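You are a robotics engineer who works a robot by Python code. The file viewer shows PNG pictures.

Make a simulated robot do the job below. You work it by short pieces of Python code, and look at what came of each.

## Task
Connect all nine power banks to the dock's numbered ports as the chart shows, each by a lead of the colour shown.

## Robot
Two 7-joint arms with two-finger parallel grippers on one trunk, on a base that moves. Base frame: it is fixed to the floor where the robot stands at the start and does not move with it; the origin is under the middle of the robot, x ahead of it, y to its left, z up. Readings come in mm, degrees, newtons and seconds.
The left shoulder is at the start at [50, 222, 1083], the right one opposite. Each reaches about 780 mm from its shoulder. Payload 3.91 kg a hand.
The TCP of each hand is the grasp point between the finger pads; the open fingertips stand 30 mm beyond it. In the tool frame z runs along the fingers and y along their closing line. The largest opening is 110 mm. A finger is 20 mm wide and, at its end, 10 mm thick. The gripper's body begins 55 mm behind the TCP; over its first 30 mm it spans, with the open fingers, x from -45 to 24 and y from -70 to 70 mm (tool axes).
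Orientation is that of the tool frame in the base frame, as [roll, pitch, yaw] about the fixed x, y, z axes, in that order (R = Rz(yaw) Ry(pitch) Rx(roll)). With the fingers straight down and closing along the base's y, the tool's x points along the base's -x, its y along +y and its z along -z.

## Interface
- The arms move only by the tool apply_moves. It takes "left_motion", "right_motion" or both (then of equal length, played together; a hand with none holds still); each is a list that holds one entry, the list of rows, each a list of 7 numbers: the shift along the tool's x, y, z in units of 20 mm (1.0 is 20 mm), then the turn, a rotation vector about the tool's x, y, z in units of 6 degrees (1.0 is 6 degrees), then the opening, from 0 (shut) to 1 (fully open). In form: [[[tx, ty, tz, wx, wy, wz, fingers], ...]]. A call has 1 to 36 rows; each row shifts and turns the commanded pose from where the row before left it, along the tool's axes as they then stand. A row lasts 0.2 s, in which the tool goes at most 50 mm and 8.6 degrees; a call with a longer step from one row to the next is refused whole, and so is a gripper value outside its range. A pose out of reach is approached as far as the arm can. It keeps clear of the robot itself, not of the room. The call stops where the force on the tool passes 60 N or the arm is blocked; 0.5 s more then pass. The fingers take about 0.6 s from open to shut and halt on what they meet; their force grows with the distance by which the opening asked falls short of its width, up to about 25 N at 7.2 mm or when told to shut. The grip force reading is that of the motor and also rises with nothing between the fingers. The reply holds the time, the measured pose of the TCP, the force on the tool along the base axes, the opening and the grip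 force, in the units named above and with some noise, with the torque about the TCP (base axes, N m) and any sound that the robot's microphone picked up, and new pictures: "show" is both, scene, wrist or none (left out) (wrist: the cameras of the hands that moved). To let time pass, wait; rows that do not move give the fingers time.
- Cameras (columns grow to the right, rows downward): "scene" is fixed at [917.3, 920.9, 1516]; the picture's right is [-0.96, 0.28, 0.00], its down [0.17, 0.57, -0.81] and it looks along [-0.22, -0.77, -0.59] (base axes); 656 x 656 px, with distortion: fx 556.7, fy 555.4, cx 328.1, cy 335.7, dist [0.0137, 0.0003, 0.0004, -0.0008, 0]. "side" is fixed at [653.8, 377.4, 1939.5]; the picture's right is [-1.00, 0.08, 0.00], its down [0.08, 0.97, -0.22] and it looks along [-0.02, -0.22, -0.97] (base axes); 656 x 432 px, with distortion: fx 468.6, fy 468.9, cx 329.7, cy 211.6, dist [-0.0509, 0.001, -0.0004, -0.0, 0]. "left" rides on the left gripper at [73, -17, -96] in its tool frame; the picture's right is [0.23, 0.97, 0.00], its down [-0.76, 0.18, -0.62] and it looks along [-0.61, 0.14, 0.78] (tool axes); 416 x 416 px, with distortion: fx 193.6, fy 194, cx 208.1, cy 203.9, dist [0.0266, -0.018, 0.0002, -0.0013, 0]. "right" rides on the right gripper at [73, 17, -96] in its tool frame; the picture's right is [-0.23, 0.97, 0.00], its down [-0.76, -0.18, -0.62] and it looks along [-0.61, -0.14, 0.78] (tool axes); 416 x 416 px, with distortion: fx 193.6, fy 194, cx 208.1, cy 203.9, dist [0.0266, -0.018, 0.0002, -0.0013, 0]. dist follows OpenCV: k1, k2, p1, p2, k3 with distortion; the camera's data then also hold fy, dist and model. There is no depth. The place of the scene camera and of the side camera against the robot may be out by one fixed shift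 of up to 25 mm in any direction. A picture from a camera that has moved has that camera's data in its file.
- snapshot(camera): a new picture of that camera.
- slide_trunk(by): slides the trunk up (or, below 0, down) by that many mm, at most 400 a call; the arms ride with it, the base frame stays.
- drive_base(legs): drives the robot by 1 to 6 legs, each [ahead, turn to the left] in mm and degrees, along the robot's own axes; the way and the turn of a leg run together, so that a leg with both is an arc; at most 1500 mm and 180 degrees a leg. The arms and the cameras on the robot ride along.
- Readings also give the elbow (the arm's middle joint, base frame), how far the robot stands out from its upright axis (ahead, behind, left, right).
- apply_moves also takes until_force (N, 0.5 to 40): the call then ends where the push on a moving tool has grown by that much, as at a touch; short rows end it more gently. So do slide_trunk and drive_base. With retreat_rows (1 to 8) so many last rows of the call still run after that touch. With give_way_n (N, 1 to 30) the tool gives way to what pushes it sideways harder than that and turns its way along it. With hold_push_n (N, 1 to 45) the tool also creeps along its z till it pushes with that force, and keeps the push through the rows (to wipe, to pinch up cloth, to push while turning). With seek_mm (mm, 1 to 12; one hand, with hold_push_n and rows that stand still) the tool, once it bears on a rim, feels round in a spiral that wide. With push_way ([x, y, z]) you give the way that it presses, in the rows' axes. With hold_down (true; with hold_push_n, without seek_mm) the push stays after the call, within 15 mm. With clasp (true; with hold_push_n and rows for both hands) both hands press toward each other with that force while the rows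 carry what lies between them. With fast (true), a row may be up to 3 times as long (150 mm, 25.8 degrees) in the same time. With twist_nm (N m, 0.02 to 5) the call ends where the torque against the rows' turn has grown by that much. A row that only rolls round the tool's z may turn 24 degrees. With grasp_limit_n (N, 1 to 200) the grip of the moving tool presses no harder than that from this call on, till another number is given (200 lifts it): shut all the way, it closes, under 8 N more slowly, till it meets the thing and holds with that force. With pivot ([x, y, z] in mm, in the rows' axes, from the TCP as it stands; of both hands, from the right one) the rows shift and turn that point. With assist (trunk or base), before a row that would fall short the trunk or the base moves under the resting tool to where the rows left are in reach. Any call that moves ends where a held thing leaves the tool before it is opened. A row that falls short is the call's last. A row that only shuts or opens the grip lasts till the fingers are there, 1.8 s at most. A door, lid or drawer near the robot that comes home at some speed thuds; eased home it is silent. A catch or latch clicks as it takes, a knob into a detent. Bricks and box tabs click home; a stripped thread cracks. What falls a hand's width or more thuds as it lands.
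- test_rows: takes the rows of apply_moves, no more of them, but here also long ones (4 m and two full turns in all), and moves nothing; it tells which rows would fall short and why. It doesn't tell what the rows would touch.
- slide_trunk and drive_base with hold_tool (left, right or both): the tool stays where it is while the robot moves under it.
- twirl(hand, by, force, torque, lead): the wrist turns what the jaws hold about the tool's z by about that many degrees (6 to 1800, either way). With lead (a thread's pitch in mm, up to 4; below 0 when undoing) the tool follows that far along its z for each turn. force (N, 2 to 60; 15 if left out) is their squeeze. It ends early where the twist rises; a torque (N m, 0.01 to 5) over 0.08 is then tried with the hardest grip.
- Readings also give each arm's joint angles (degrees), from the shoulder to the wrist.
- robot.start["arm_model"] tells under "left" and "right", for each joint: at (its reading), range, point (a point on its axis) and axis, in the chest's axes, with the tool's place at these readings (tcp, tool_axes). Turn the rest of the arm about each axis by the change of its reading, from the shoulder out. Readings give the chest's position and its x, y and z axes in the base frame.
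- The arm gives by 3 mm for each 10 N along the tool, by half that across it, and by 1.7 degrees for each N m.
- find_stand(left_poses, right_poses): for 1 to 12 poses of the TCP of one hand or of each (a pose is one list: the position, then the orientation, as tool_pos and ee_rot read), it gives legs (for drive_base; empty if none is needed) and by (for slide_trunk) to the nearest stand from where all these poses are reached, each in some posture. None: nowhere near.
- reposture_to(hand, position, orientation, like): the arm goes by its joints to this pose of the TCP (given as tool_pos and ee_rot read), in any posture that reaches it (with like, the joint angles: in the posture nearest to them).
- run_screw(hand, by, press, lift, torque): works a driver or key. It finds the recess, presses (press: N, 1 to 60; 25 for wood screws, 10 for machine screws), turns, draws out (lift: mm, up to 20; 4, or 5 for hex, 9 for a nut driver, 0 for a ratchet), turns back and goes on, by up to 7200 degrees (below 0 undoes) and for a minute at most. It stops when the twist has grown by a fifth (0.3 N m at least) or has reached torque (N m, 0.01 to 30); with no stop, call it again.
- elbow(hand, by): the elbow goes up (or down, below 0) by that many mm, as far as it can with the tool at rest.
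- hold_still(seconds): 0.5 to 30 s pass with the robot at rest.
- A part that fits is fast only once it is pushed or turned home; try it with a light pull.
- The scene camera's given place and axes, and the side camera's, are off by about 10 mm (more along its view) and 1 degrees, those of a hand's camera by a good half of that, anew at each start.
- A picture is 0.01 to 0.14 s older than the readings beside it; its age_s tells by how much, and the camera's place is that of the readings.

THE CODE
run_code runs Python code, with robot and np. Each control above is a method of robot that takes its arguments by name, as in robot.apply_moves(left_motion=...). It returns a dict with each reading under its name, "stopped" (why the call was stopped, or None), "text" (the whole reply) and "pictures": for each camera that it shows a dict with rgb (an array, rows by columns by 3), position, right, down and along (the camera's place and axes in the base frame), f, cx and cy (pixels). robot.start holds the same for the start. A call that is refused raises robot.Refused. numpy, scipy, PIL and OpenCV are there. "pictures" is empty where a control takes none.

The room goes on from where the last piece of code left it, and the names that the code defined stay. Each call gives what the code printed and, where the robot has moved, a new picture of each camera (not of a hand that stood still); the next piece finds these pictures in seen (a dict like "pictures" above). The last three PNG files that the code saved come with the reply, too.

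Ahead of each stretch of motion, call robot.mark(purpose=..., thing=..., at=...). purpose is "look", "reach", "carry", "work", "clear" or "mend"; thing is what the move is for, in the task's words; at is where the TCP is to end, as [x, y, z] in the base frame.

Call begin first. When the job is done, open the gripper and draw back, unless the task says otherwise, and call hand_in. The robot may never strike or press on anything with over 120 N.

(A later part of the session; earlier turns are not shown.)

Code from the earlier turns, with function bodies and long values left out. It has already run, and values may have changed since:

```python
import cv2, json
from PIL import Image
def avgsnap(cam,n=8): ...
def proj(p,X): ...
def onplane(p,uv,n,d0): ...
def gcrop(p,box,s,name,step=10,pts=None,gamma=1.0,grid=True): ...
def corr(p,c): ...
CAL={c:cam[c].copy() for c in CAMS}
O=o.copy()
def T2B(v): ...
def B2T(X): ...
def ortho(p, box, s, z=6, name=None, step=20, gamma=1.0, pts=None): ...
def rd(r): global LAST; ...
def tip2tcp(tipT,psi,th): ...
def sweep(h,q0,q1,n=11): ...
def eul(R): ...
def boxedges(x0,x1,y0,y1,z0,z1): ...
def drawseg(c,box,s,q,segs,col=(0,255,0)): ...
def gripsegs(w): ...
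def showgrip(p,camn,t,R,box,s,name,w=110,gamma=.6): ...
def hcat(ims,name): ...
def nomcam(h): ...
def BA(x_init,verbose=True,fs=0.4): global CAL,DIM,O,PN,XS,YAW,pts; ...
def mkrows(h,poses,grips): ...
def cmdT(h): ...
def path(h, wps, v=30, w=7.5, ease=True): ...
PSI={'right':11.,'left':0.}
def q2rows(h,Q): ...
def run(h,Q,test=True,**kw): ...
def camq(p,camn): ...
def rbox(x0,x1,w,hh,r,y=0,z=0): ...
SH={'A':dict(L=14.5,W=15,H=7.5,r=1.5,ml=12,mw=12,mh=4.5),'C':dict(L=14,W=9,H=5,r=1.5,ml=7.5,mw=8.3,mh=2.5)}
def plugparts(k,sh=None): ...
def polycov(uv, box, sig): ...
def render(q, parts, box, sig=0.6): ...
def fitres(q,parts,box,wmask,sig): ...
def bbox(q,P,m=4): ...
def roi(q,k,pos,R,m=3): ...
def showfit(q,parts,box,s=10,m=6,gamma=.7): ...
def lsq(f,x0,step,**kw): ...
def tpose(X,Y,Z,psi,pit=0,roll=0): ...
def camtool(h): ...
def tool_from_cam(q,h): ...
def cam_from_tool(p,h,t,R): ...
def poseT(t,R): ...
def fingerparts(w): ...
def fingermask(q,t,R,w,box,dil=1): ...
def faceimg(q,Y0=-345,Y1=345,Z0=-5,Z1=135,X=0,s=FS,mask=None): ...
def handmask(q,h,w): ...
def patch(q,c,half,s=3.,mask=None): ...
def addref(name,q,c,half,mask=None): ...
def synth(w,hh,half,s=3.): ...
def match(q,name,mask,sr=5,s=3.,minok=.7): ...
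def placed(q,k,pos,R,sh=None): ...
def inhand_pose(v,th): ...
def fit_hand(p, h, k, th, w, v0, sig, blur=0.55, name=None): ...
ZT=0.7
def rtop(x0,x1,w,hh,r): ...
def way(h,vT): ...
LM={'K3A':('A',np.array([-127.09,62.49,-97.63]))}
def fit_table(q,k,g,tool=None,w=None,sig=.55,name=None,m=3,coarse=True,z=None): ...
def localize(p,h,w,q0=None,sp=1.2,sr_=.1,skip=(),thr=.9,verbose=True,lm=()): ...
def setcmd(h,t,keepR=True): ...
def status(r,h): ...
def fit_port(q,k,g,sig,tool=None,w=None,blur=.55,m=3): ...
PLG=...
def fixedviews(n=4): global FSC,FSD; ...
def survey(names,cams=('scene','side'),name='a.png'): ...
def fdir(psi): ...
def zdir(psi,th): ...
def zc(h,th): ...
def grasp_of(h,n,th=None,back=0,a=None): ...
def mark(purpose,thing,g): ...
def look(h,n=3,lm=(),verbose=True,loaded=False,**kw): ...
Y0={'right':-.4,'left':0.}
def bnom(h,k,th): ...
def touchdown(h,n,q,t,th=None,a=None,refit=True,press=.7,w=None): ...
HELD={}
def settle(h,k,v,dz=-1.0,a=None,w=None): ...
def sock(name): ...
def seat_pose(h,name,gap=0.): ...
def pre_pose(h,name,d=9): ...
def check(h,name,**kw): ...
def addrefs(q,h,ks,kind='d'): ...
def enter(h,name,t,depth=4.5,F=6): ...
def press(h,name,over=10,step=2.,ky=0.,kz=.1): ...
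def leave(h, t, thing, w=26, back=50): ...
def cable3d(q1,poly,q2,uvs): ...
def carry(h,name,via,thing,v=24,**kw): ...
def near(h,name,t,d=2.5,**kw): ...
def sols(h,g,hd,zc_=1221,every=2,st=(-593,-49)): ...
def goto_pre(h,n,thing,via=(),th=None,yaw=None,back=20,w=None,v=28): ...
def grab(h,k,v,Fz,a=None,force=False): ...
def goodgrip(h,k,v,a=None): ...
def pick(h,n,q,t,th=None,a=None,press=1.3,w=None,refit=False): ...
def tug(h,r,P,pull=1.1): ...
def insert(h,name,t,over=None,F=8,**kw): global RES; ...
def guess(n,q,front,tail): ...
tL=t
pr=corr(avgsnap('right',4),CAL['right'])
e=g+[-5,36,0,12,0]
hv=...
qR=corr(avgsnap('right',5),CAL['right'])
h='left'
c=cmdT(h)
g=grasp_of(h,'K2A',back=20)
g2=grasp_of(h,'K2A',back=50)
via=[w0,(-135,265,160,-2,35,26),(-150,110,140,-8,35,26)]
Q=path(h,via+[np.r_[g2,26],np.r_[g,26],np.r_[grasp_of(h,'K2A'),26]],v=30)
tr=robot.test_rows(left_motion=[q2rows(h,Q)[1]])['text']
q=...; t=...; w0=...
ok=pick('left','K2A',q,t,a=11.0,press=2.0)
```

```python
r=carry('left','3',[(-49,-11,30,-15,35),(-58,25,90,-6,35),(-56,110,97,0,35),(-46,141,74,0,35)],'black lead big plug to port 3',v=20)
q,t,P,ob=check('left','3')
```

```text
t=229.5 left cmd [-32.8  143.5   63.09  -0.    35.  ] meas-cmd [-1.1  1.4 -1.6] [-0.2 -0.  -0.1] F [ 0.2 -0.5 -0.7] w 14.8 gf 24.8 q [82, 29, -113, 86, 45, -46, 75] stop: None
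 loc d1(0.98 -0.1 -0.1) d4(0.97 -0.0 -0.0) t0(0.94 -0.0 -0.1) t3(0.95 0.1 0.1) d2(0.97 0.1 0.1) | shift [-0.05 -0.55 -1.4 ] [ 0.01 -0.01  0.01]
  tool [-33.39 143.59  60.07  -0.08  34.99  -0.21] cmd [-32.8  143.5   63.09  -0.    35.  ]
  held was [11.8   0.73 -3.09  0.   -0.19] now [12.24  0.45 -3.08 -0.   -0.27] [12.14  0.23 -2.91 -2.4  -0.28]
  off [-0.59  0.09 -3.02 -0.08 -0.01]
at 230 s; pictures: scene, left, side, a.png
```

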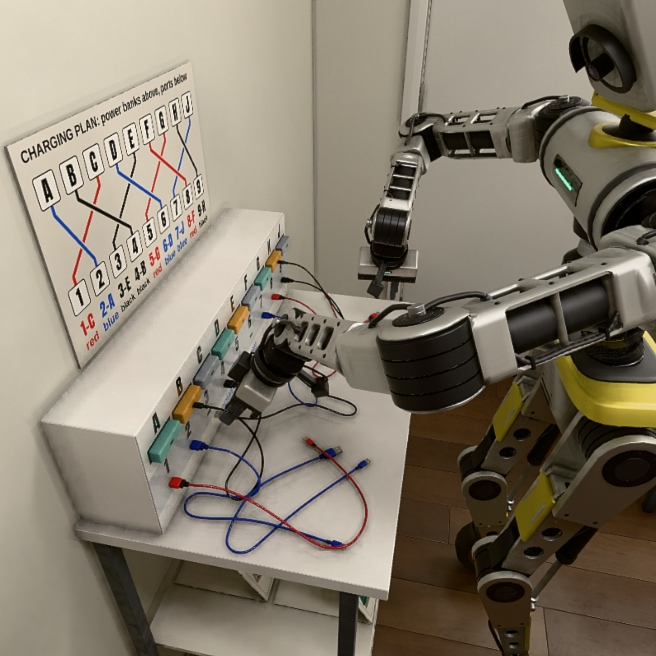

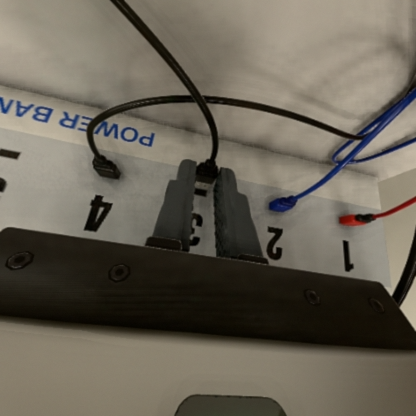

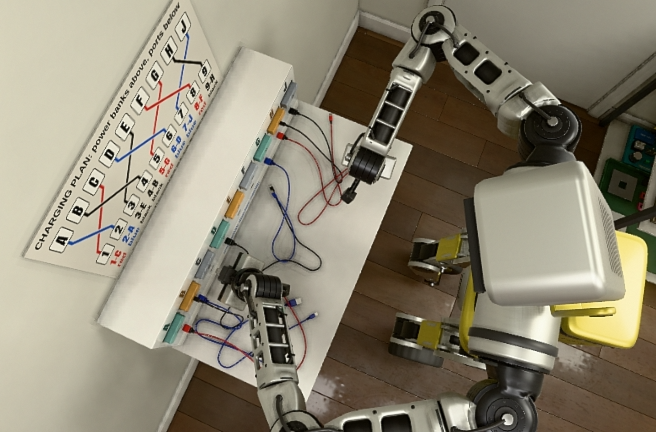

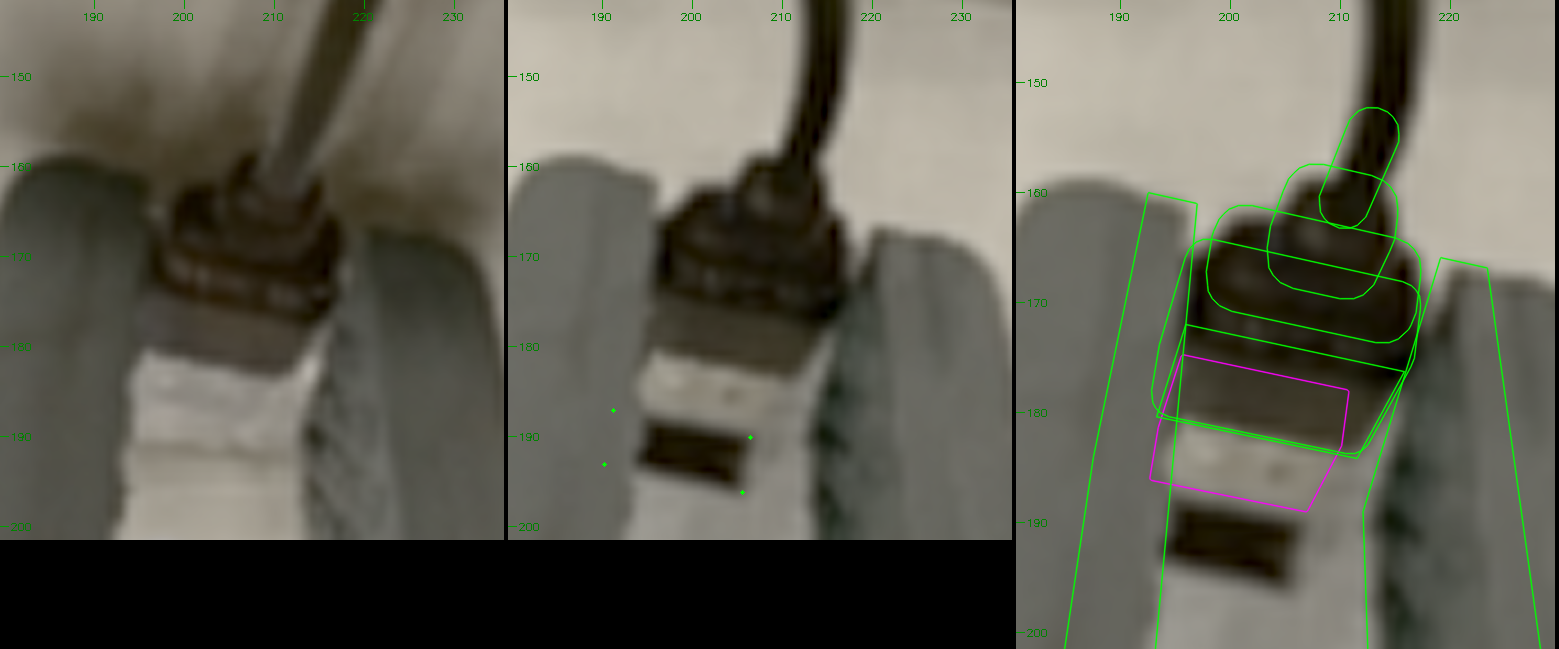

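```python
ok=insert('left','3',t); q,t,P,r=RES; print(ok); tL=t
fixedviews(5); ortho(FSD,(-340,20,-360,360),2,z=4,name='o.png',step=40,gamma=.8)
```

```text
t=230.4 left cmd [-26.3  143.5   63.09   0.08  35.01] meas-cmd [-0.2  1.7 -0.1] [-0.1  0.1  0. ] F [-0.1 -0.   0.5] w 14.8 gf 24.6 q [82, 28, -112, 84, 47, -46, 74] stop: None
 loc d1(0.98 -0.0 -0.1) d4(0.97 -0.0 0.0) t0(0.94 -0.0 -0.1) t3(0.95 -0.1 0.0) d2(0.98 0.3 0.2) | shift [-0.33 -0.51 -0.49] [ 0.05 -0.08 -0.07]
  tool [-25.85 143.58  63.02  -0.03  34.97  -0.19] cmd [-26.3  143.5   63.09   0.08  35.01]
  off [ 0.44  0.08 -0.06 -0.03 -0.03]
t=231.8 left cmd [-18.8  143.5   63.09   0.08  35.01] meas-cmd [-1.2  1.9  0.3] [-0.2  0.2  0. ] F [-2.6  0.5 -0.5] w 14.8 gf 24.9 q [82, 27, -112, 82, 48, -46, 72] stop: None
  depth 3.5 tool [-20.27 143.39  62.82   0.05  34.81  -0.17]
t=233.9 left cmd [ -3.3  143.5   63.94   0.08  35.01] meas-cmd [-7.2  1.7  0.5] [-0.2  0.8  0. ] F [-15.6   1.2   3.2] w 14.8 gf 24.6 q [82, 25, -112, 78, 52, -45, 69] stop: None
  > heard: snap
  gap -0.80 tool [-11.   143.37  62.9    0.03  34.2   -0.18]
t=235.0 left cmd [-12.42 143.5   63.21   0.08  35.01] meas-cmd [1.4 1.9 0.7] [-0.3 -0.3 -0.2] F [ 1.9 -1.   0.7] w 14.8 gf 24.9 q [81, 26, -112, 80, 49, -45, 71] stop: None
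  moved under pull -0.08 [-11.08 143.44  62.6   -0.14  35.27  -0.28]
True
at 235 s; pictures: scene, left, side, a.png, o.png
```

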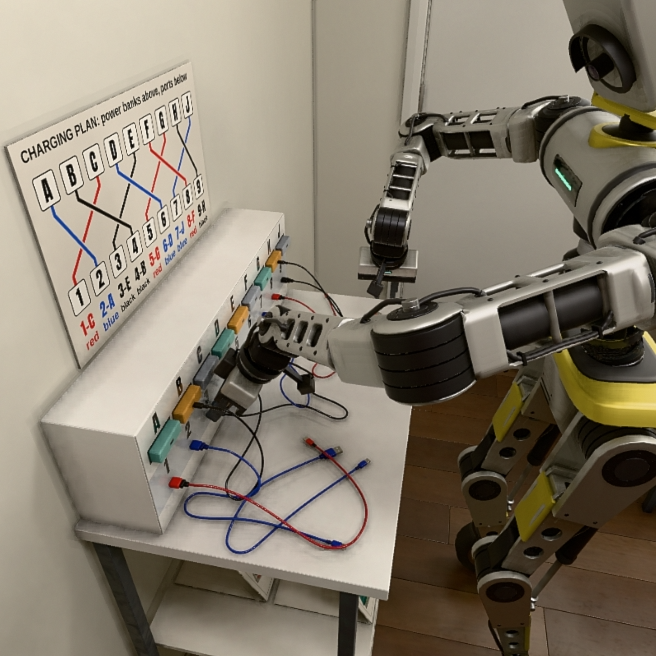

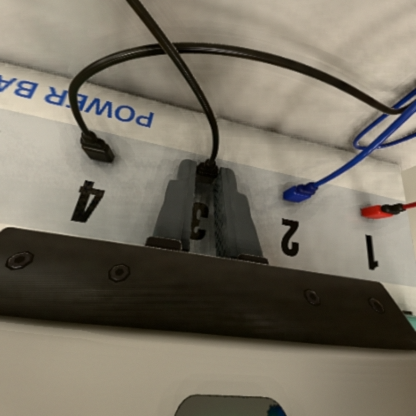

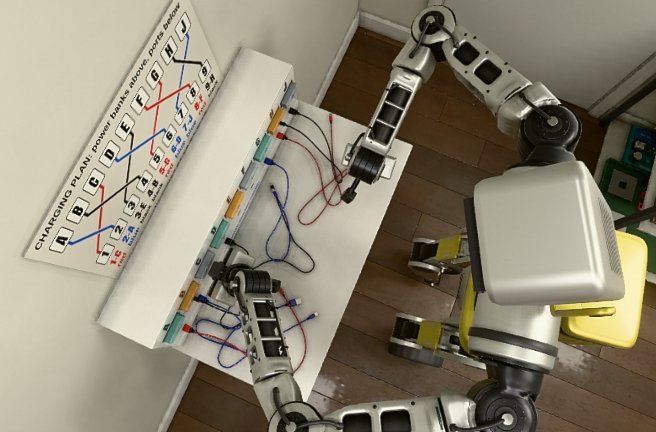

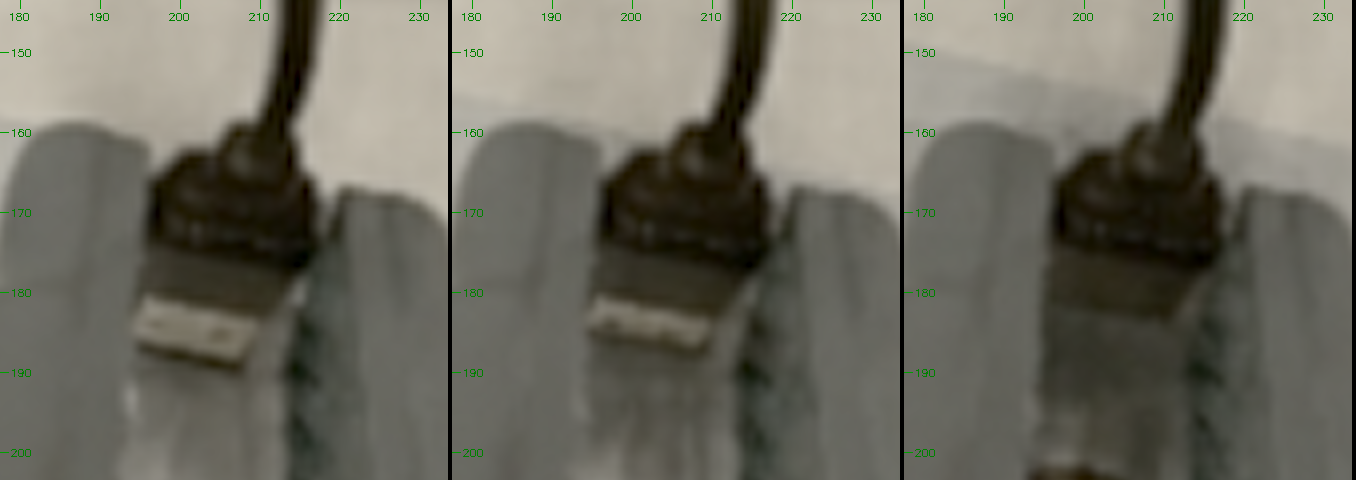

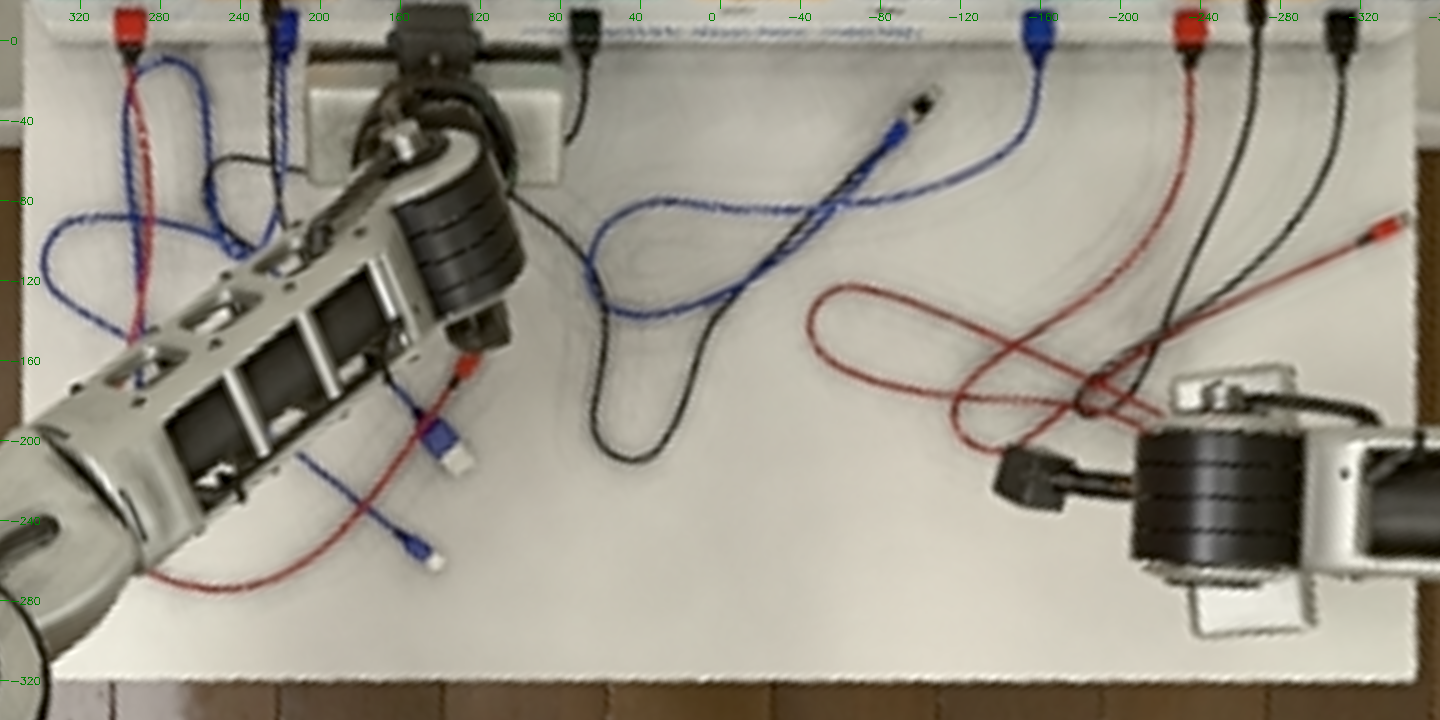

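```python
def fit6(qs,k,x0,sig=(9,9,9,30,10,6),name=None,tools=None,verbose=True):
    x0=np.array(x0,float); x=x0.copy(); sig=np.array(sig,float); ims=[]
    for it,sg in enumerate((1.2,.55)):
        ros=[list(roi(q,k,*tpose(*x),m=4-it)) for q in qs]; qq=[dict(q) for q in qs]
        if tools:
            for i,tl in enumerate(tools):
                if tl is not None: ros[i][1]=ros[i][1]*(1-fingermask(qs[i],*tl[0],tl[1],ros[i][0],2))
        if it==0:
            for q in qq: q['f32']=cv2.GaussianBlur(q['f32'],(0,0),1.05)
        f=lambda x:np.r_[np.concatenate([fitres(q,placed(q,k,*tpose(*x)),*ro,sg) for q,ro in zip(qq,ros)])/15,(x-x0)/sig]
        s=lsq(f,x,[.2,.2,.2,.7,.7,1.5],loss='soft_l1',f_scale=1); x=s.x
    if verbose: print(k,x.round(1),'lift %.1f'%(x[2]-ZT-SH[k]['H']/2),'sd',np.sqrt(np.diag(np.linalg.inv(s.jac.T@s.jac))).round(2))
    for q in qs:
        u=proj(q,T2B([x[0]-7*np.cos(np.radians(x[3])),x[1]-7*np.sin(np.radians(x[3])),x[2]])).astype(int); m=12 if q['rgb'].shape[1]>500 else 27
        ims.append(showfit(q,placed(q,k,*tpose(*x)),(u[0]-m,u[1]-m,u[0]+m,u[1]+m),11 if m==12 else 6))
    if name: hcat(ims,name)
    return x
fixedviews(16)
X6=fit6([FSC,FSD],'C',[-156,123,7,-35,0,0],name='a.png')
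fit6([FSC,FSD],'C',[*PLG['B2C'][:2],3,PLG['B2C'][2],0,0],name='b.png')
fit6([FSC,FSD],'A',[*PLG['B2A'][:2],4,PLG['B2A'][2],0,0])
```

```text
C [-156.5  123.6    8.   -32.9    0.3   -8.5] lift 5.1 sd [0.15 0.19 0.33 0.47 1.02 3.95]
C [-258.1  145.6    2.8 -127.7    1.3    3.6] lift -0.1 sd [0.11 0.12 0.19 0.38 0.57 2.63]
A [-204.9  135.6    3.3 -140.3    5.2    3.8] lift -0.7 sd [0.1  0.13 0.25 0.41 0.69 1.72]
at 235 s; pictures: a.png, b.png
```

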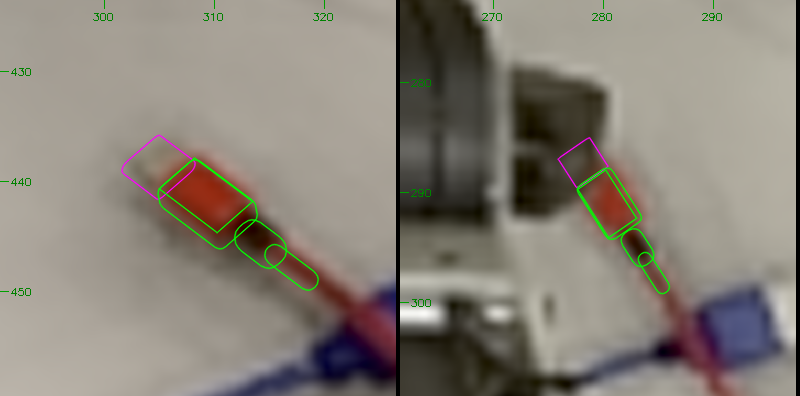

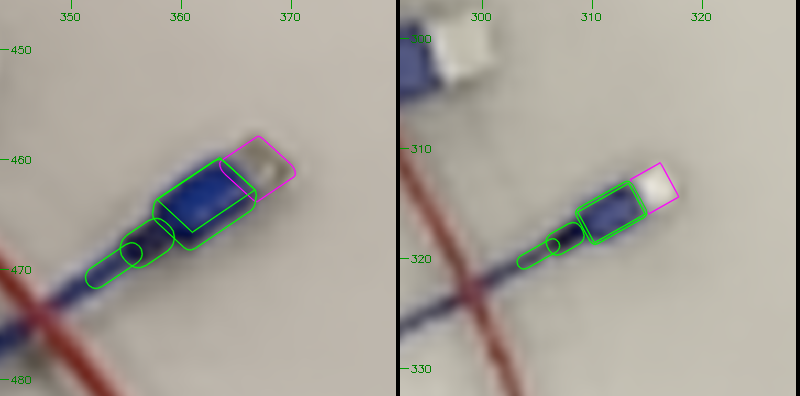

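```python
LIFT=0.
def bnom(h,k,th): return ZT+SH[k]['H']/2-zc(h,th)+LIFT
PLG['R3C']=X6[[0,1,3]].copy(); LM.pop('R3C',None)
h='left'; w0=leave(h,tL,'black lead at port 3',w=26,back=45)
r=goto_pre(h,'R3C','red lead small plug',via=[w0,(-115,140,112,-14,23,22)],back=24,v=26)
q,t,P,ob=look(h,4,lm=['B2A'])
fixedviews(10)
X6b=fit6([q,FSC],'C',X6,name='a.png',tools=[(t,LAST[h+'_grip_width']),None])
x=fit_table(q,'C',PLG['R3C'],t,LAST[h+'_grip_width'],z=X6[2],name='b.png'); print(x[0])
```

```text
t=235.8 left cmd [-12.42 143.5   63.21   0.08  35.01] meas-cmd [1.  2.3 0.2] [-0.3 -0.3  0.3] F [ 1.  -0.4 -0.1] w 25.8 gf 0.0 q [81, 26, -112, 80, 48, -45, 72] stop: None
t=238.4 left cmd [-169.71  132.13   26.34  -32.87    7.  ] meas-cmd [-1.8 -0.3  1. ] [ 0.2 -0.1 -0.1] F [ 0.5 -0.6 -0.3] w 19.1 gf 0.0 q [85, 31, -119, 95, 78, -53, 28] stop: None
 loc B2A(1.00 0.0 0.0) | shift [0.53 0.38 0.12] [-0.01  0.01  0.  ]
  tool [-169.8   131.82   28.11  -32.93    7.03    0.21] cmd [-169.71  132.13   26.34  -32.87    7.  ]
C [-156.1  122.3    7.2  -36.5    4.9    7.6] lift 4.3 sd [0.15 0.08 0.24 0.27 0.48 2.44]
[-156.16  122.22  -36.38]
at 238 s; pictures: scene, left, side, a.png, b.png
```

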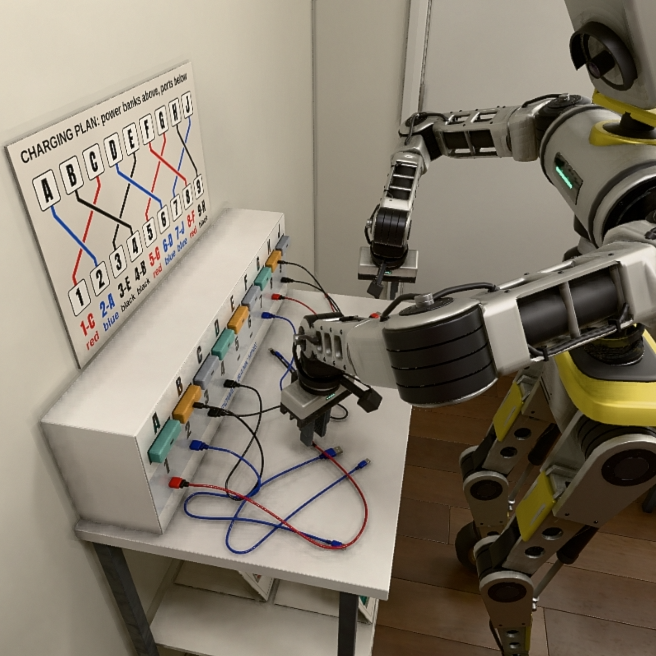

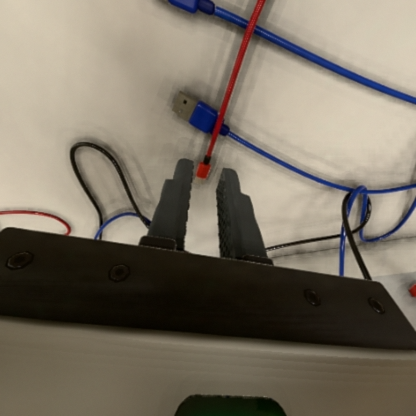

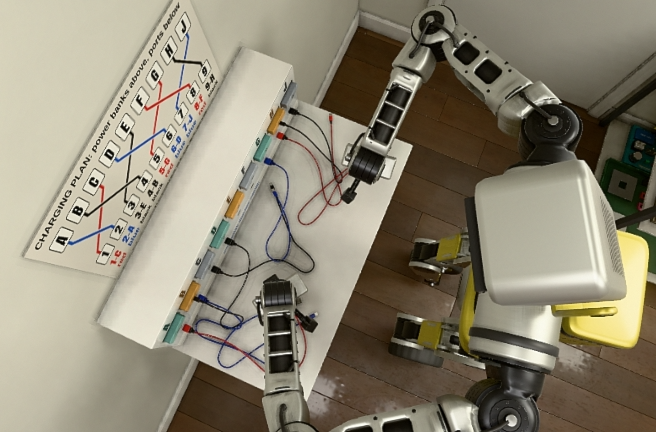

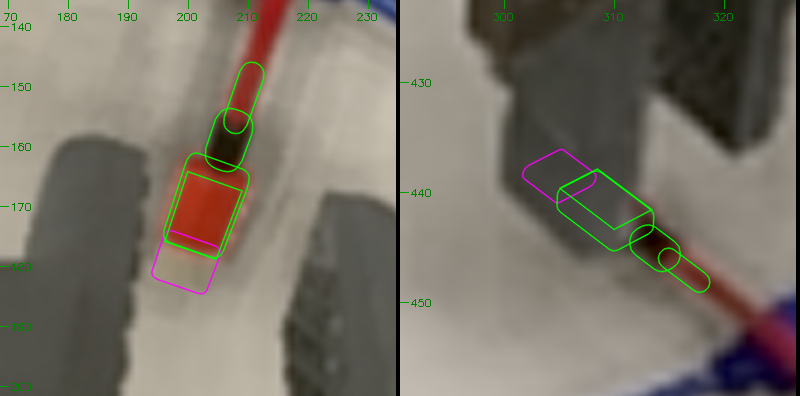

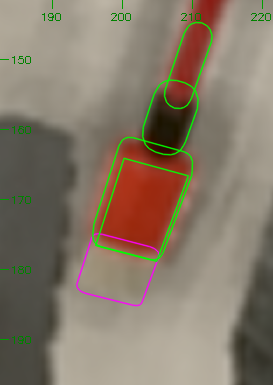

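```python
pr2,ob=localize(pr,'right',0.,q0=pr,lm=['B2A','B2C'],sp=2.)
X6c=fit6([q,pr2],'C',[-156.1,122.3,7.2,-36.5,2,0],name='a.png',tools=[(t,LAST['left_grip_width']),None])
```

```text
loc t0(0.95 0.2 -0.1) t1(0.94 0.1 -0.1) t2(0.94 -0.1 -0.0) t3(0.91 -0.1 0.0) B2A(1.00 -0.4 0.1) B2C(1.00 0.2 0.1) | shift [ 2.18 -1.4  -1.23] [0.02 0.   0.06]
C [-156.7  122.5    7.   -37.5    6.9   10.7] lift 4.1 sd [0.05 0.07 0.07 0.24 0.27 1.  ]
at 238 s; pictures: a.png
```

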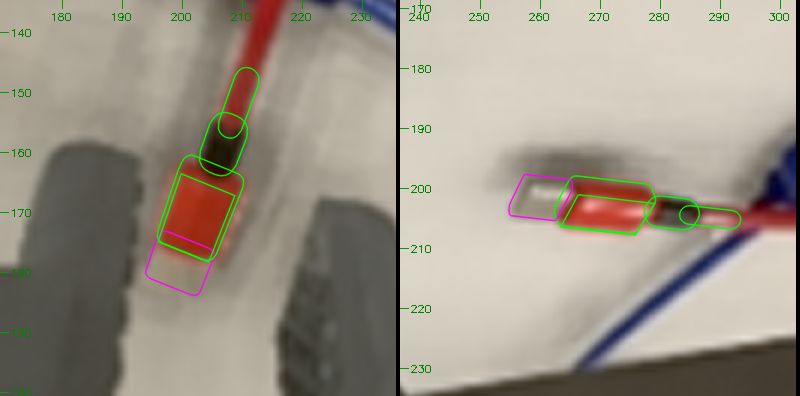

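```python
def redness(p): 
    f=np.asarray(p['f32'],float); return np.clip(f[...,0]-f[...,1]*1.25-10,0,None)
A=redness(q); B=redness(pr2)
La=[]
for v in list(range(104,153,4))+[166,168,170,172,174]:
    row=A[v,190:235]; La.append((190+(row*np.arange(45)).sum()/row.sum(),v))
Lb=[]
for u in list(range(267,277,2))+list(range(288,332,2)):
    col=B[194:215,u]; Lb.append((u,194+(col*np.arange(21)).sum()/col.sum()))
Lb=np.array(Lb)
for a in La:
    zs=np.linspace(0,16,161); X=np.array([onplane(q,a,[0,0,1],O[2]+z) for z in zs]); U=proj(pr2,X); e=U[:,1]-np.interp(U[:,0],Lb[:,0],Lb[:,1]); i=np.argmin(np.abs(e)); g_=B2T(X[i])
    print(np.round(a,1),g_.round(1),'s=%.1f'%np.hypot(g_[0]+156.4,g_[1]-122.4),U[i].round(0))
```

```text
[224.4 104. ] [-204.5  156.5   10.8] s=59.0 [320. 205.]
[223.1 108. ] [-202.6  155.1   10.9] s=56.6 [318. 205.]
[222. 112.] [-200.6  153.8   10.9] s=54.2 [316. 205.]
[220.5 116. ] [-198.6  152.2   11. ] s=51.7 [314. 205.]
[219.3 120. ] [-196.4  150.8   10.9] s=49.1 [311. 205.]
[218.2 124. ] [-194.1  149.3   10.6] s=46.3 [309. 205.]
[216.9 128. ] [-191.8  147.7   10.4] s=43.5 [306. 205.]
[215.5 132. ] [-189.5  146.    10.4] s=40.6 [303. 205.]
[214.1 136. ] [-187.1  144.2   10.4] s=37.7 [301. 205.]
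[213. 140.] [-184.4  142.5   10.1] s=34.5 [297. 205.]
[211.7 144. ] [-182.1  140.8   10.5] s=31.6 [295. 205.]
[210.2 148. ] [-179.4  138.8   10.3] s=28.2 [292. 205.]
[208.8 152. ] [-176.3  136.6    9.6] s=24.5 [288. 204.]
[203.7 166. ] [-165.6  128.6    8.8] s=11.1 [275. 203.]
[203.2 168. ] [-163.8  127.5    8.6] s=9.1 [273. 203.]
[202.6 170. ] [-162.2  126.3    8.5] s=7.0 [271. 203.]
[201.9 172. ] [-160.4  125.1    8.3] s=4.8 [268. 203.]
[201.5 174. ] [-158.6  124.     8.2] s=2.7 [266. 203.]
at 238 s; pictures: none, as the robot has not moved
```

```python
LIFT=4.1; PLG['R3C']=np.array([-156.3,122.3,-36.5])
ok=pick('left','R3C',q,t,a=12.8,press=1.3); print(ok)
def relevel(h,pit,b):
    H=HELD[h]; v=H['v']; th=H['th']
    v,im=fit_hand(H['pic'],h,H['k'],th,LAST[h+'_grip_width'],[v[0],v[1],b,pit,0],[3,.3,.02,.02,.3]); s,c=np.sin(np.radians(pit)),np.cos(np.radians(pit))
    H['v']=np.array([v[0]*c-v[2]*s,v[1],v[2]*c+v[0]*s,0,v[4]]); H['th']=th+pit; print('held',v,'->',H['v'],H['th']); return im
if ok: Image.fromarray(relevel('left',5.5,bnom('left','C',7))).save('a.png')
LIFT=0.
```

```text
t=240.1 left cmd [-166.89  129.51    1.22  -36.5     7.  ] meas-cmd [0.1 0.9 2. ] [-0.2 -0.1  0.3] F [-2.4  1.2  9.5] w 19.0 gf 0.1 q [84, 29, -121, 91, 79, -50, 24] stop: None
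  in hand [11.97 -0.76  4.48  0.   -1.45] Fz 9.46
  NOT CLOSED
False
at 240 s; pictures: scene, left, side, b.png
```

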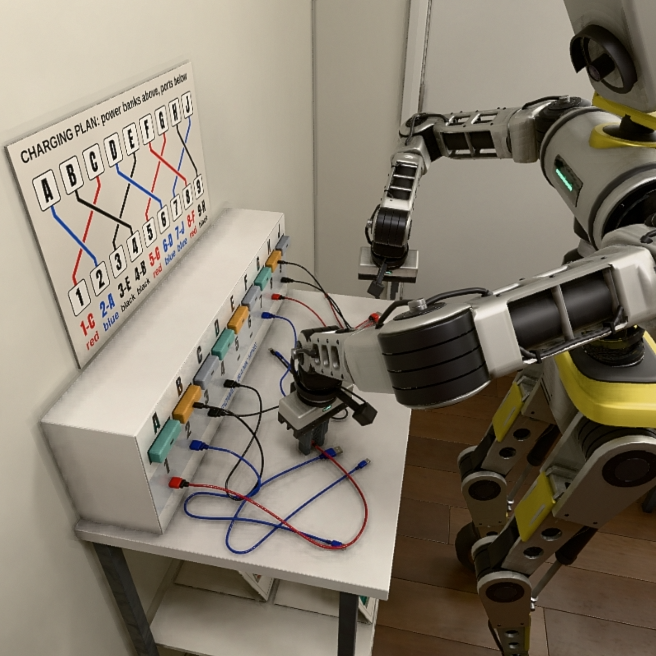

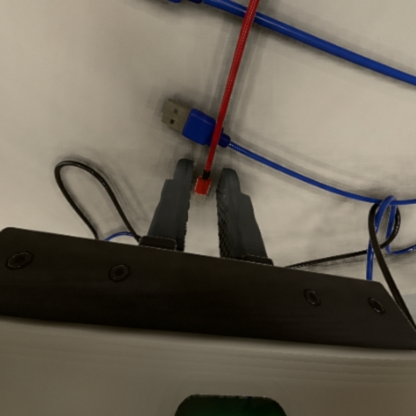

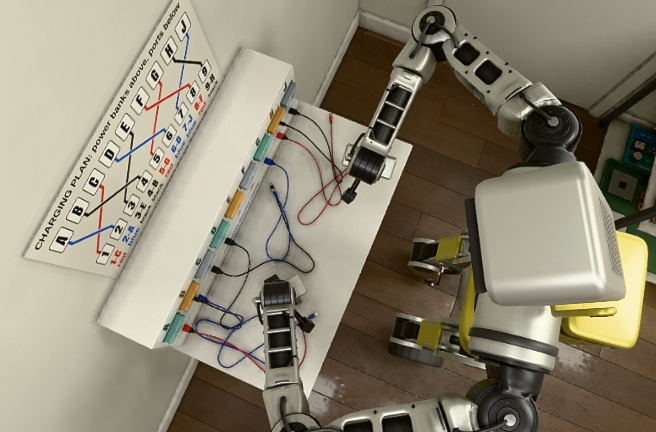

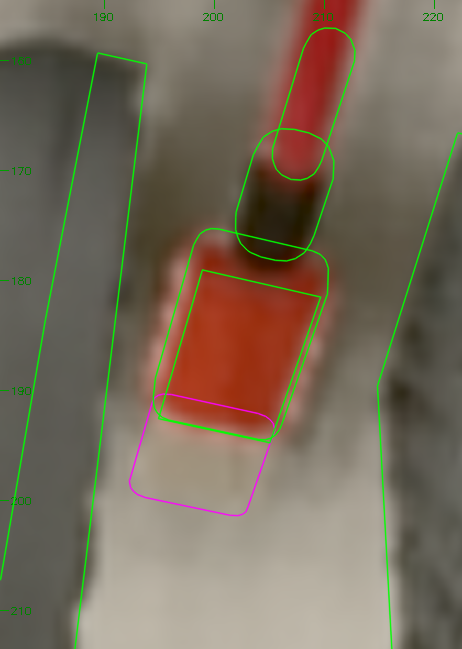

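```python
h='left'; LIFT=4.1; c=cmdT(h); c[3]=PSI[h]
g=np.r_[c[:3]+[0,0,2.6]+fdir(c[3]+90)*(-1.0)+fdir(c[3])*(-.9),c[3:]]
r=run(h,[np.r_[g,13],np.r_[g,12.6],np.r_[g,0],np.r_[g,0],np.r_[g,0]]); p=avgsnap(h,4)
v,im=fit_hand(p,h,'C',7,r[h+'_grip_width'],[12.5,Y0[h],bnom(h,'C',7),5.5,0],[3,.3,.02,.02,.3]); HELD[h]=dict(k='C',v=v,th=7,pic=p)
im=relevel(h,5.5,bnom(h,'C',7)); LIFT=0.; Image.fromarray(im).save('a.png')
```

```text
t=241.2 left cmd [-168.21  129.24    3.82  -36.5     7.  ] meas-cmd [0.5 0.5 0.3] [-0.2  0.1  0.3] F [0.8 0.7 4.1] w 8.8 gf 25.2 q [84, 29, -121, 91, 79, -50, 24] stop: None
held [11.36  0.21  4.48  5.5  -0.01] -> [10.87  0.21  5.55  0.   -0.01] 12.5
at 241 s; pictures: scene, left, side, a.png
```

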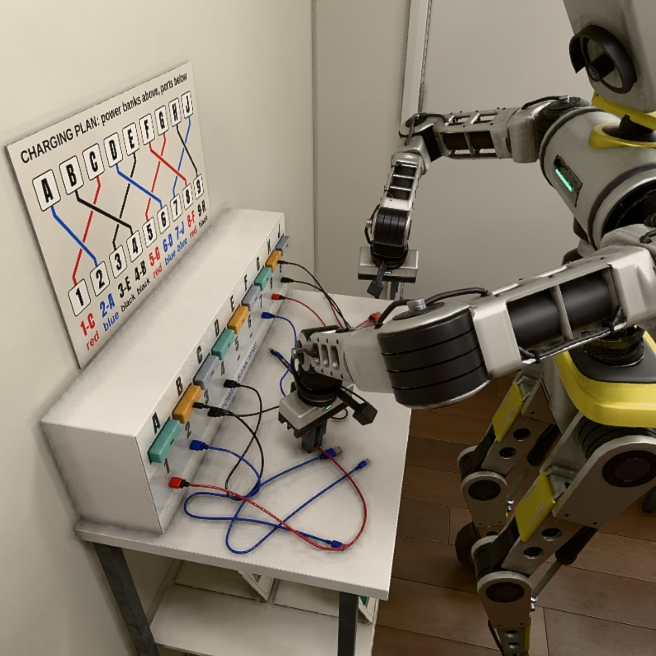

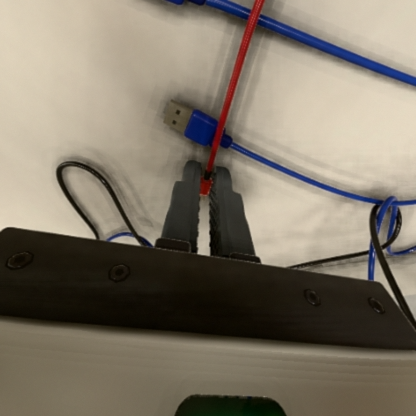

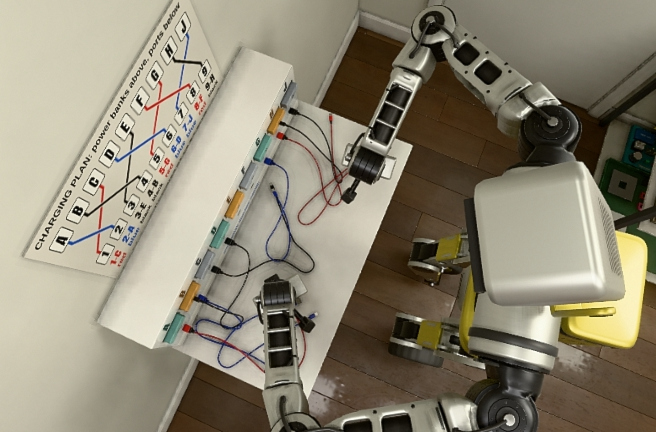

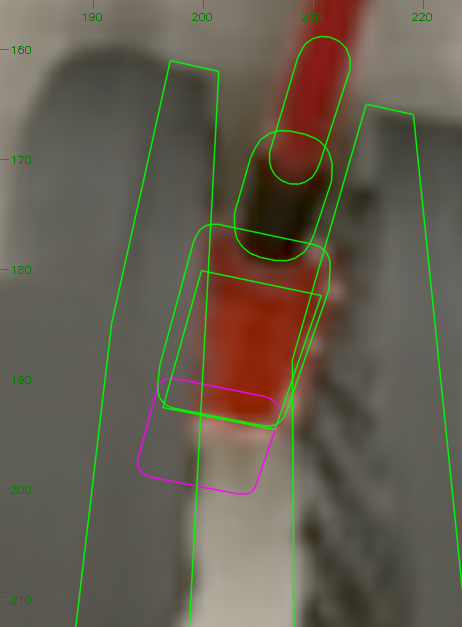

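```python
HELD['left']['v'][0]=11.5
r=carry('left','C',[(-166,130,30,-35,8),(-135,136,95,-20,11),(-78,143,136,-3,12.5)],'red lead small plug to power bank C')
q,t,P,ob=check('left','C')
```

```text
t=243.7 left cmd [-44.   143.5  139.45  -0.    12.5 ] meas-cmd [-1.2  2.  -2.1] [-0.4 -0.3 -0.2] F [-0.1 -0.  -0.1] w 8.8 gf 24.8 q [94, 24, -111, 75, 90, -63, 44] stop: None
 loc d1(0.96 -0.0 -0.3) d4(0.98 -0.2 -0.0) d5(0.98 -0.1 -0.0) t2(0.93 -0.1 -0.0) t3(0.95 0.1 -0.0) t4(0.94 0.0 -0.1) t5(0.95 -0.0 -0.0) b1(0.98 -0.1 0.1) b4(0.99 0.0 0.0) p5(0.98 0.2 0.1) d2(0.98 0.3 -0.0) | shift [ 0.74  0.33 -0.38] [ 0.07  0.01 -0.06]
  tool [-44.56 144.57 137.25  -0.07  12.68  -0.42] cmd [-44.   143.5  139.45  -0.    12.5 ]
  held was [11.5   0.21  5.55  0.   -0.01] now [11.11  0.32  5.55 -0.    0.39] [11.1   0.37  5.35 -3.89  0.3 ]
  off [-0.56  1.07 -2.2  -0.07  0.18]
at 244 s; pictures: scene, left, side, a.png
```

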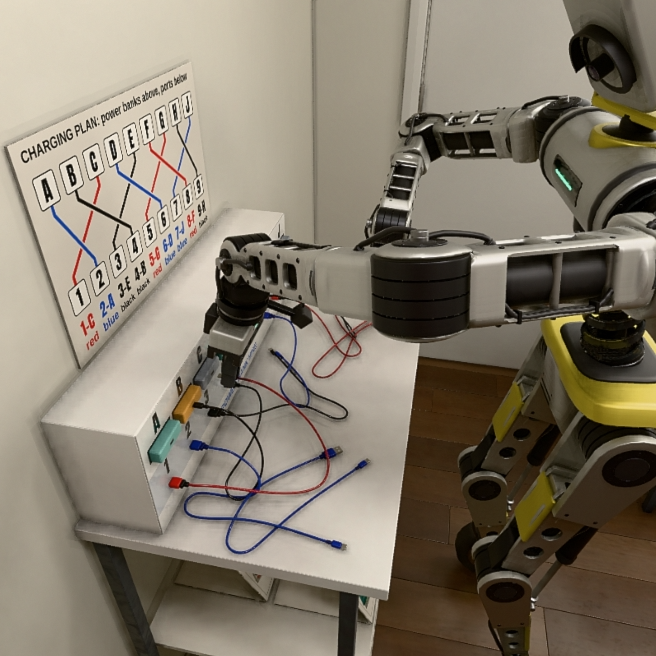

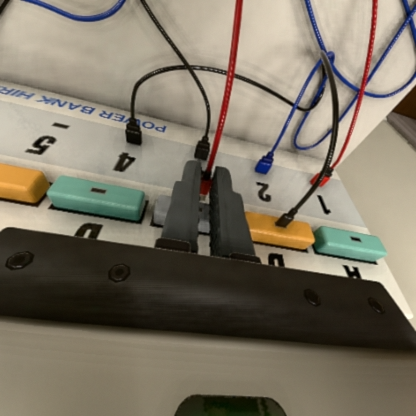

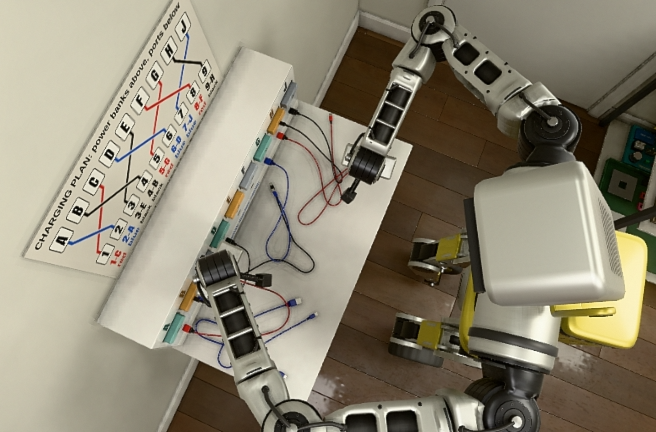

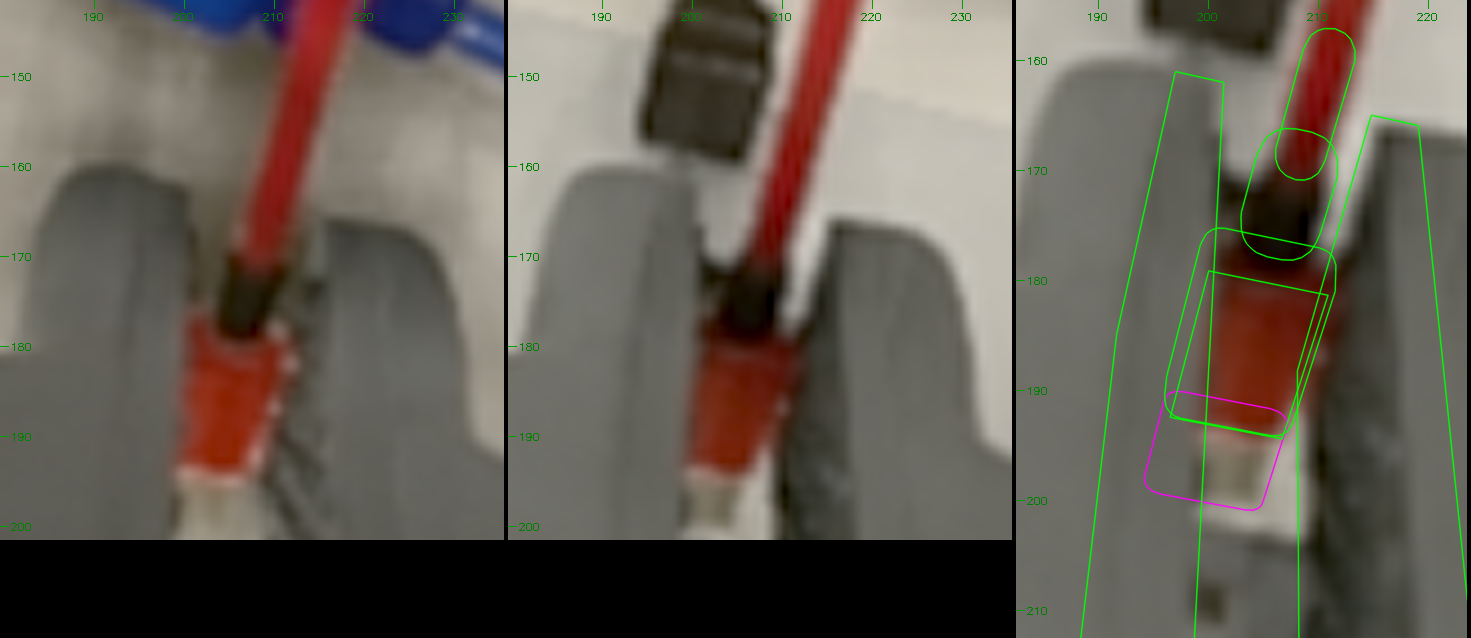

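```python
def insertC(h,name,t,over=9.0,depth=8,**kw):
    global RES
    q,t,P=near(h,name,t,**kw); bx=(180,156,236,216) if h=='right' else (178,158,234,218); ims=[gcrop(q,bx,8,None,gamma=.6)]; RES=(q,t,P,None)
    if np.abs(P[1:3]-pre_pose(h,name)[1:3]).max()>1.7: hcat(ims,'a.png'); print('too far off'); return False
    q,t,P,dep=enter(h,name,t,depth=depth,F=13); ims.append(gcrop(q,bx,8,None,gamma=.6)); RES=(q,t,P,None)
    if dep<1.5: hcat(ims,'a.png'); print('NOT ENTERED'); return False
    q,t,P,r=press(h,name,over=over,kz=0); ims.append(gcrop(q,bx,8,None,gamma=.6)); hcat(ims,'a.png'); RES=(q,t,P,r)
    if 'snap' not in r['text']: print('NO SNAP'); return False
    q,t,P=tug(h,r,P); RES=(q,t,P,r); return True
HELD['left']['v'][0]=11.3
ok=insertC('left','C',t); q,t,P,r=RES; print(ok); tL=t
```

```text
t=244.8 left cmd [-37.3  143.5  139.45   0.07  12.32] meas-cmd [0.4 1.8 0.8] [-0.5  0.1 -0. ] F [-0.   0.7  0.3] w 8.8 gf 25.5 q [94, 22, -110, 71, 91, -64, 42] stop: None
 loc d1(0.97 -0.0 -0.2) d4(0.98 -0.2 -0.1) d5(0.98 -0.1 -0.1) t2(0.93 -0.1 -0.0) t3(0.95 0.1 -0.0) t4(0.91 0.0 -0.0) t5(0.95 -0.1 0.0) b1(0.98 -0.1 0.1) b4(0.99 0.1 0.0) p5(0.98 0.1 0.2) d2(0.98 0.3 0.0) | shift [ 0.09 -0.26 -0.57] [ 0.09 -0.05  0.01]
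  tool [-36.23 143.74 139.91   0.01  12.14  -0.53] cmd [-37.3  143.5  139.45   0.07  12.32]
  off [ 1.07  0.24  0.46  0.01 -0.36]
t=246.7 left cmd [-26.8  143.5  139.45   0.07  12.32] meas-cmd [-6.4  1.2  0.8] [-0.3  0.7 -0.1] F [-11.5   0.2   1.7] w 8.8 gf 25.3 q [93, 21, -109, 68, 92, -65, 40] stop: None
  depth 3.0 tool [-31.81 143.71 140.1   -0.04  11.58  -0.34]
t=248.2 left cmd [-18.3  143.5  139.45   0.07  12.32] meas-cmd [-9.9  1.5  0.7] [-0.2  1.4 -0.1] F [-23.9   2.5   6.9] w 8.8 gf 25.1 q [92, 19, -108, 65, 93, -66, 38] stop: None
  > heard: snap
  gap 0.51 tool [-27.81 143.64 140.23   0.    10.82  -0.26]
t=249.5 left cmd [-31.65 143.5  139.08   0.07  12.32] meas-cmd [3.  1.8 0.7] [-0.5 -0.3 -0. ] F [5.8 0.7 0.9] w 8.8 gf 24.1 q [93, 21, -110, 69, 91, -63, 41] stop: None
  moved under pull -0.08 [-27.89 143.55 139.8    0.02  12.64  -0.48]
True
at 250 s; pictures: scene, left, side, a.png
```

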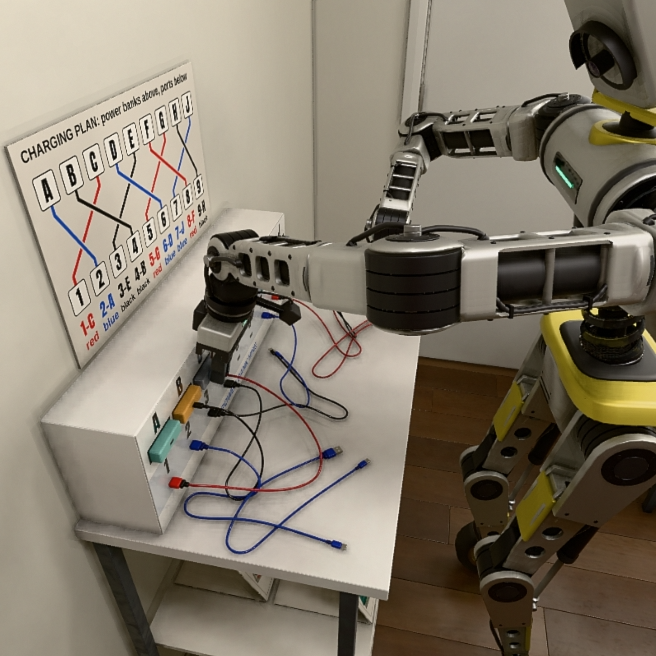

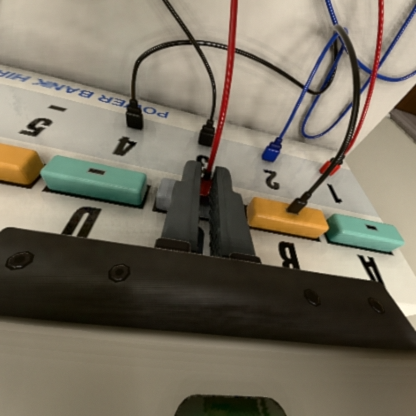

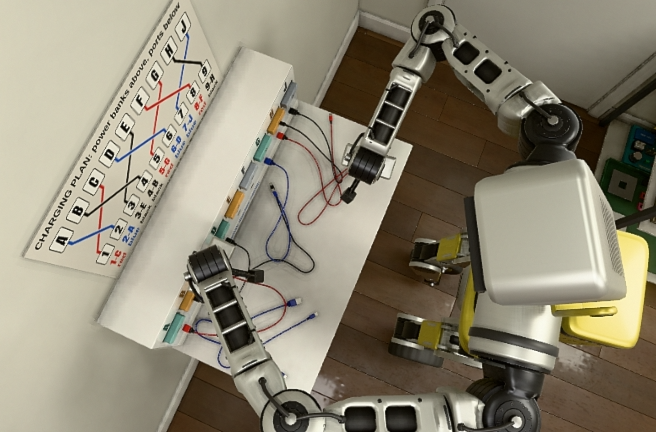

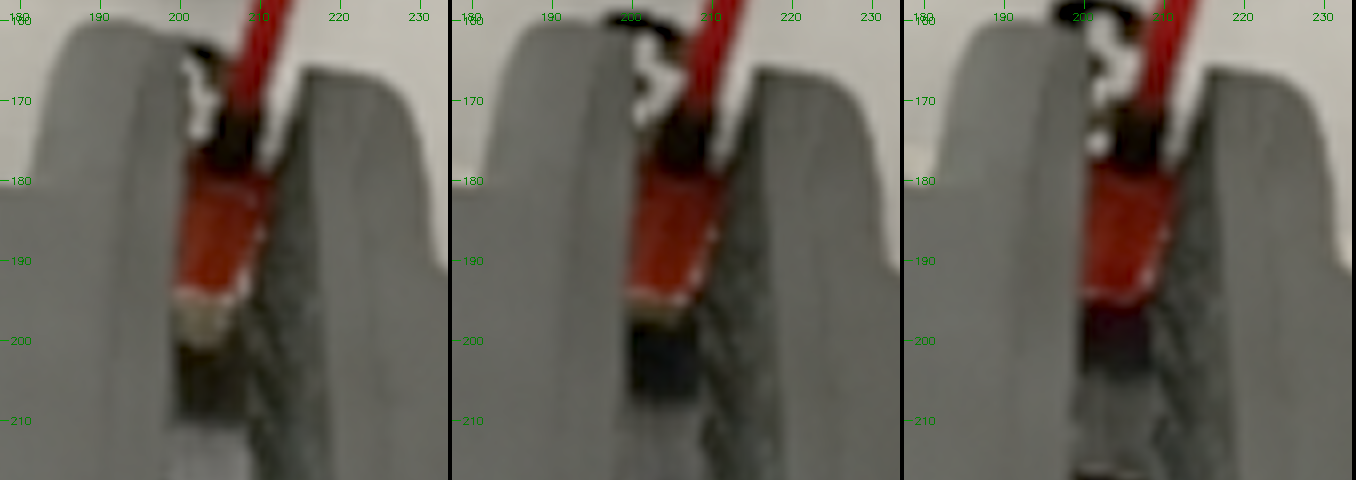

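```python
fixedviews(8); survey(['B3C','B2A','B2C'],cams=('scene',),name='b.png')
ortho(FSD,(-340,20,-360,360),2,z=4,name='o.png',step=40,gamma=.8)
h='left'; c=cmdT(h); w0=np.r_[c[:3]-zdir(c[3],c[4])*35,c[3:],19]
g=grasp_of(h,'B3C',back=20); g2=grasp_of(h,'B3C',back=50); g0=grasp_of(h,'B3C')
for a in (g,g2,g0): a[3]-=360
via=[w0,(-150,200,180,-60,9,19),(-225,280,120,-150,7,19)]
Q=path(h,via+[np.r_[g2,19],np.r_[g,19],np.r_[g0,19]],v=30); print(len(Q),robot.test_rows(left_motion=[q2rows(h,Q)[1]])['text'])
```

```text
B3C [-247.4  300.5  173.2] rms 12
B2A [-205.   135.4 -141.6] rms 15
B2C [-257.9  145.4 -127.7] rms 9
30 every row is in reach
at 250 s; pictures: scene, side, b.png, o.png
```

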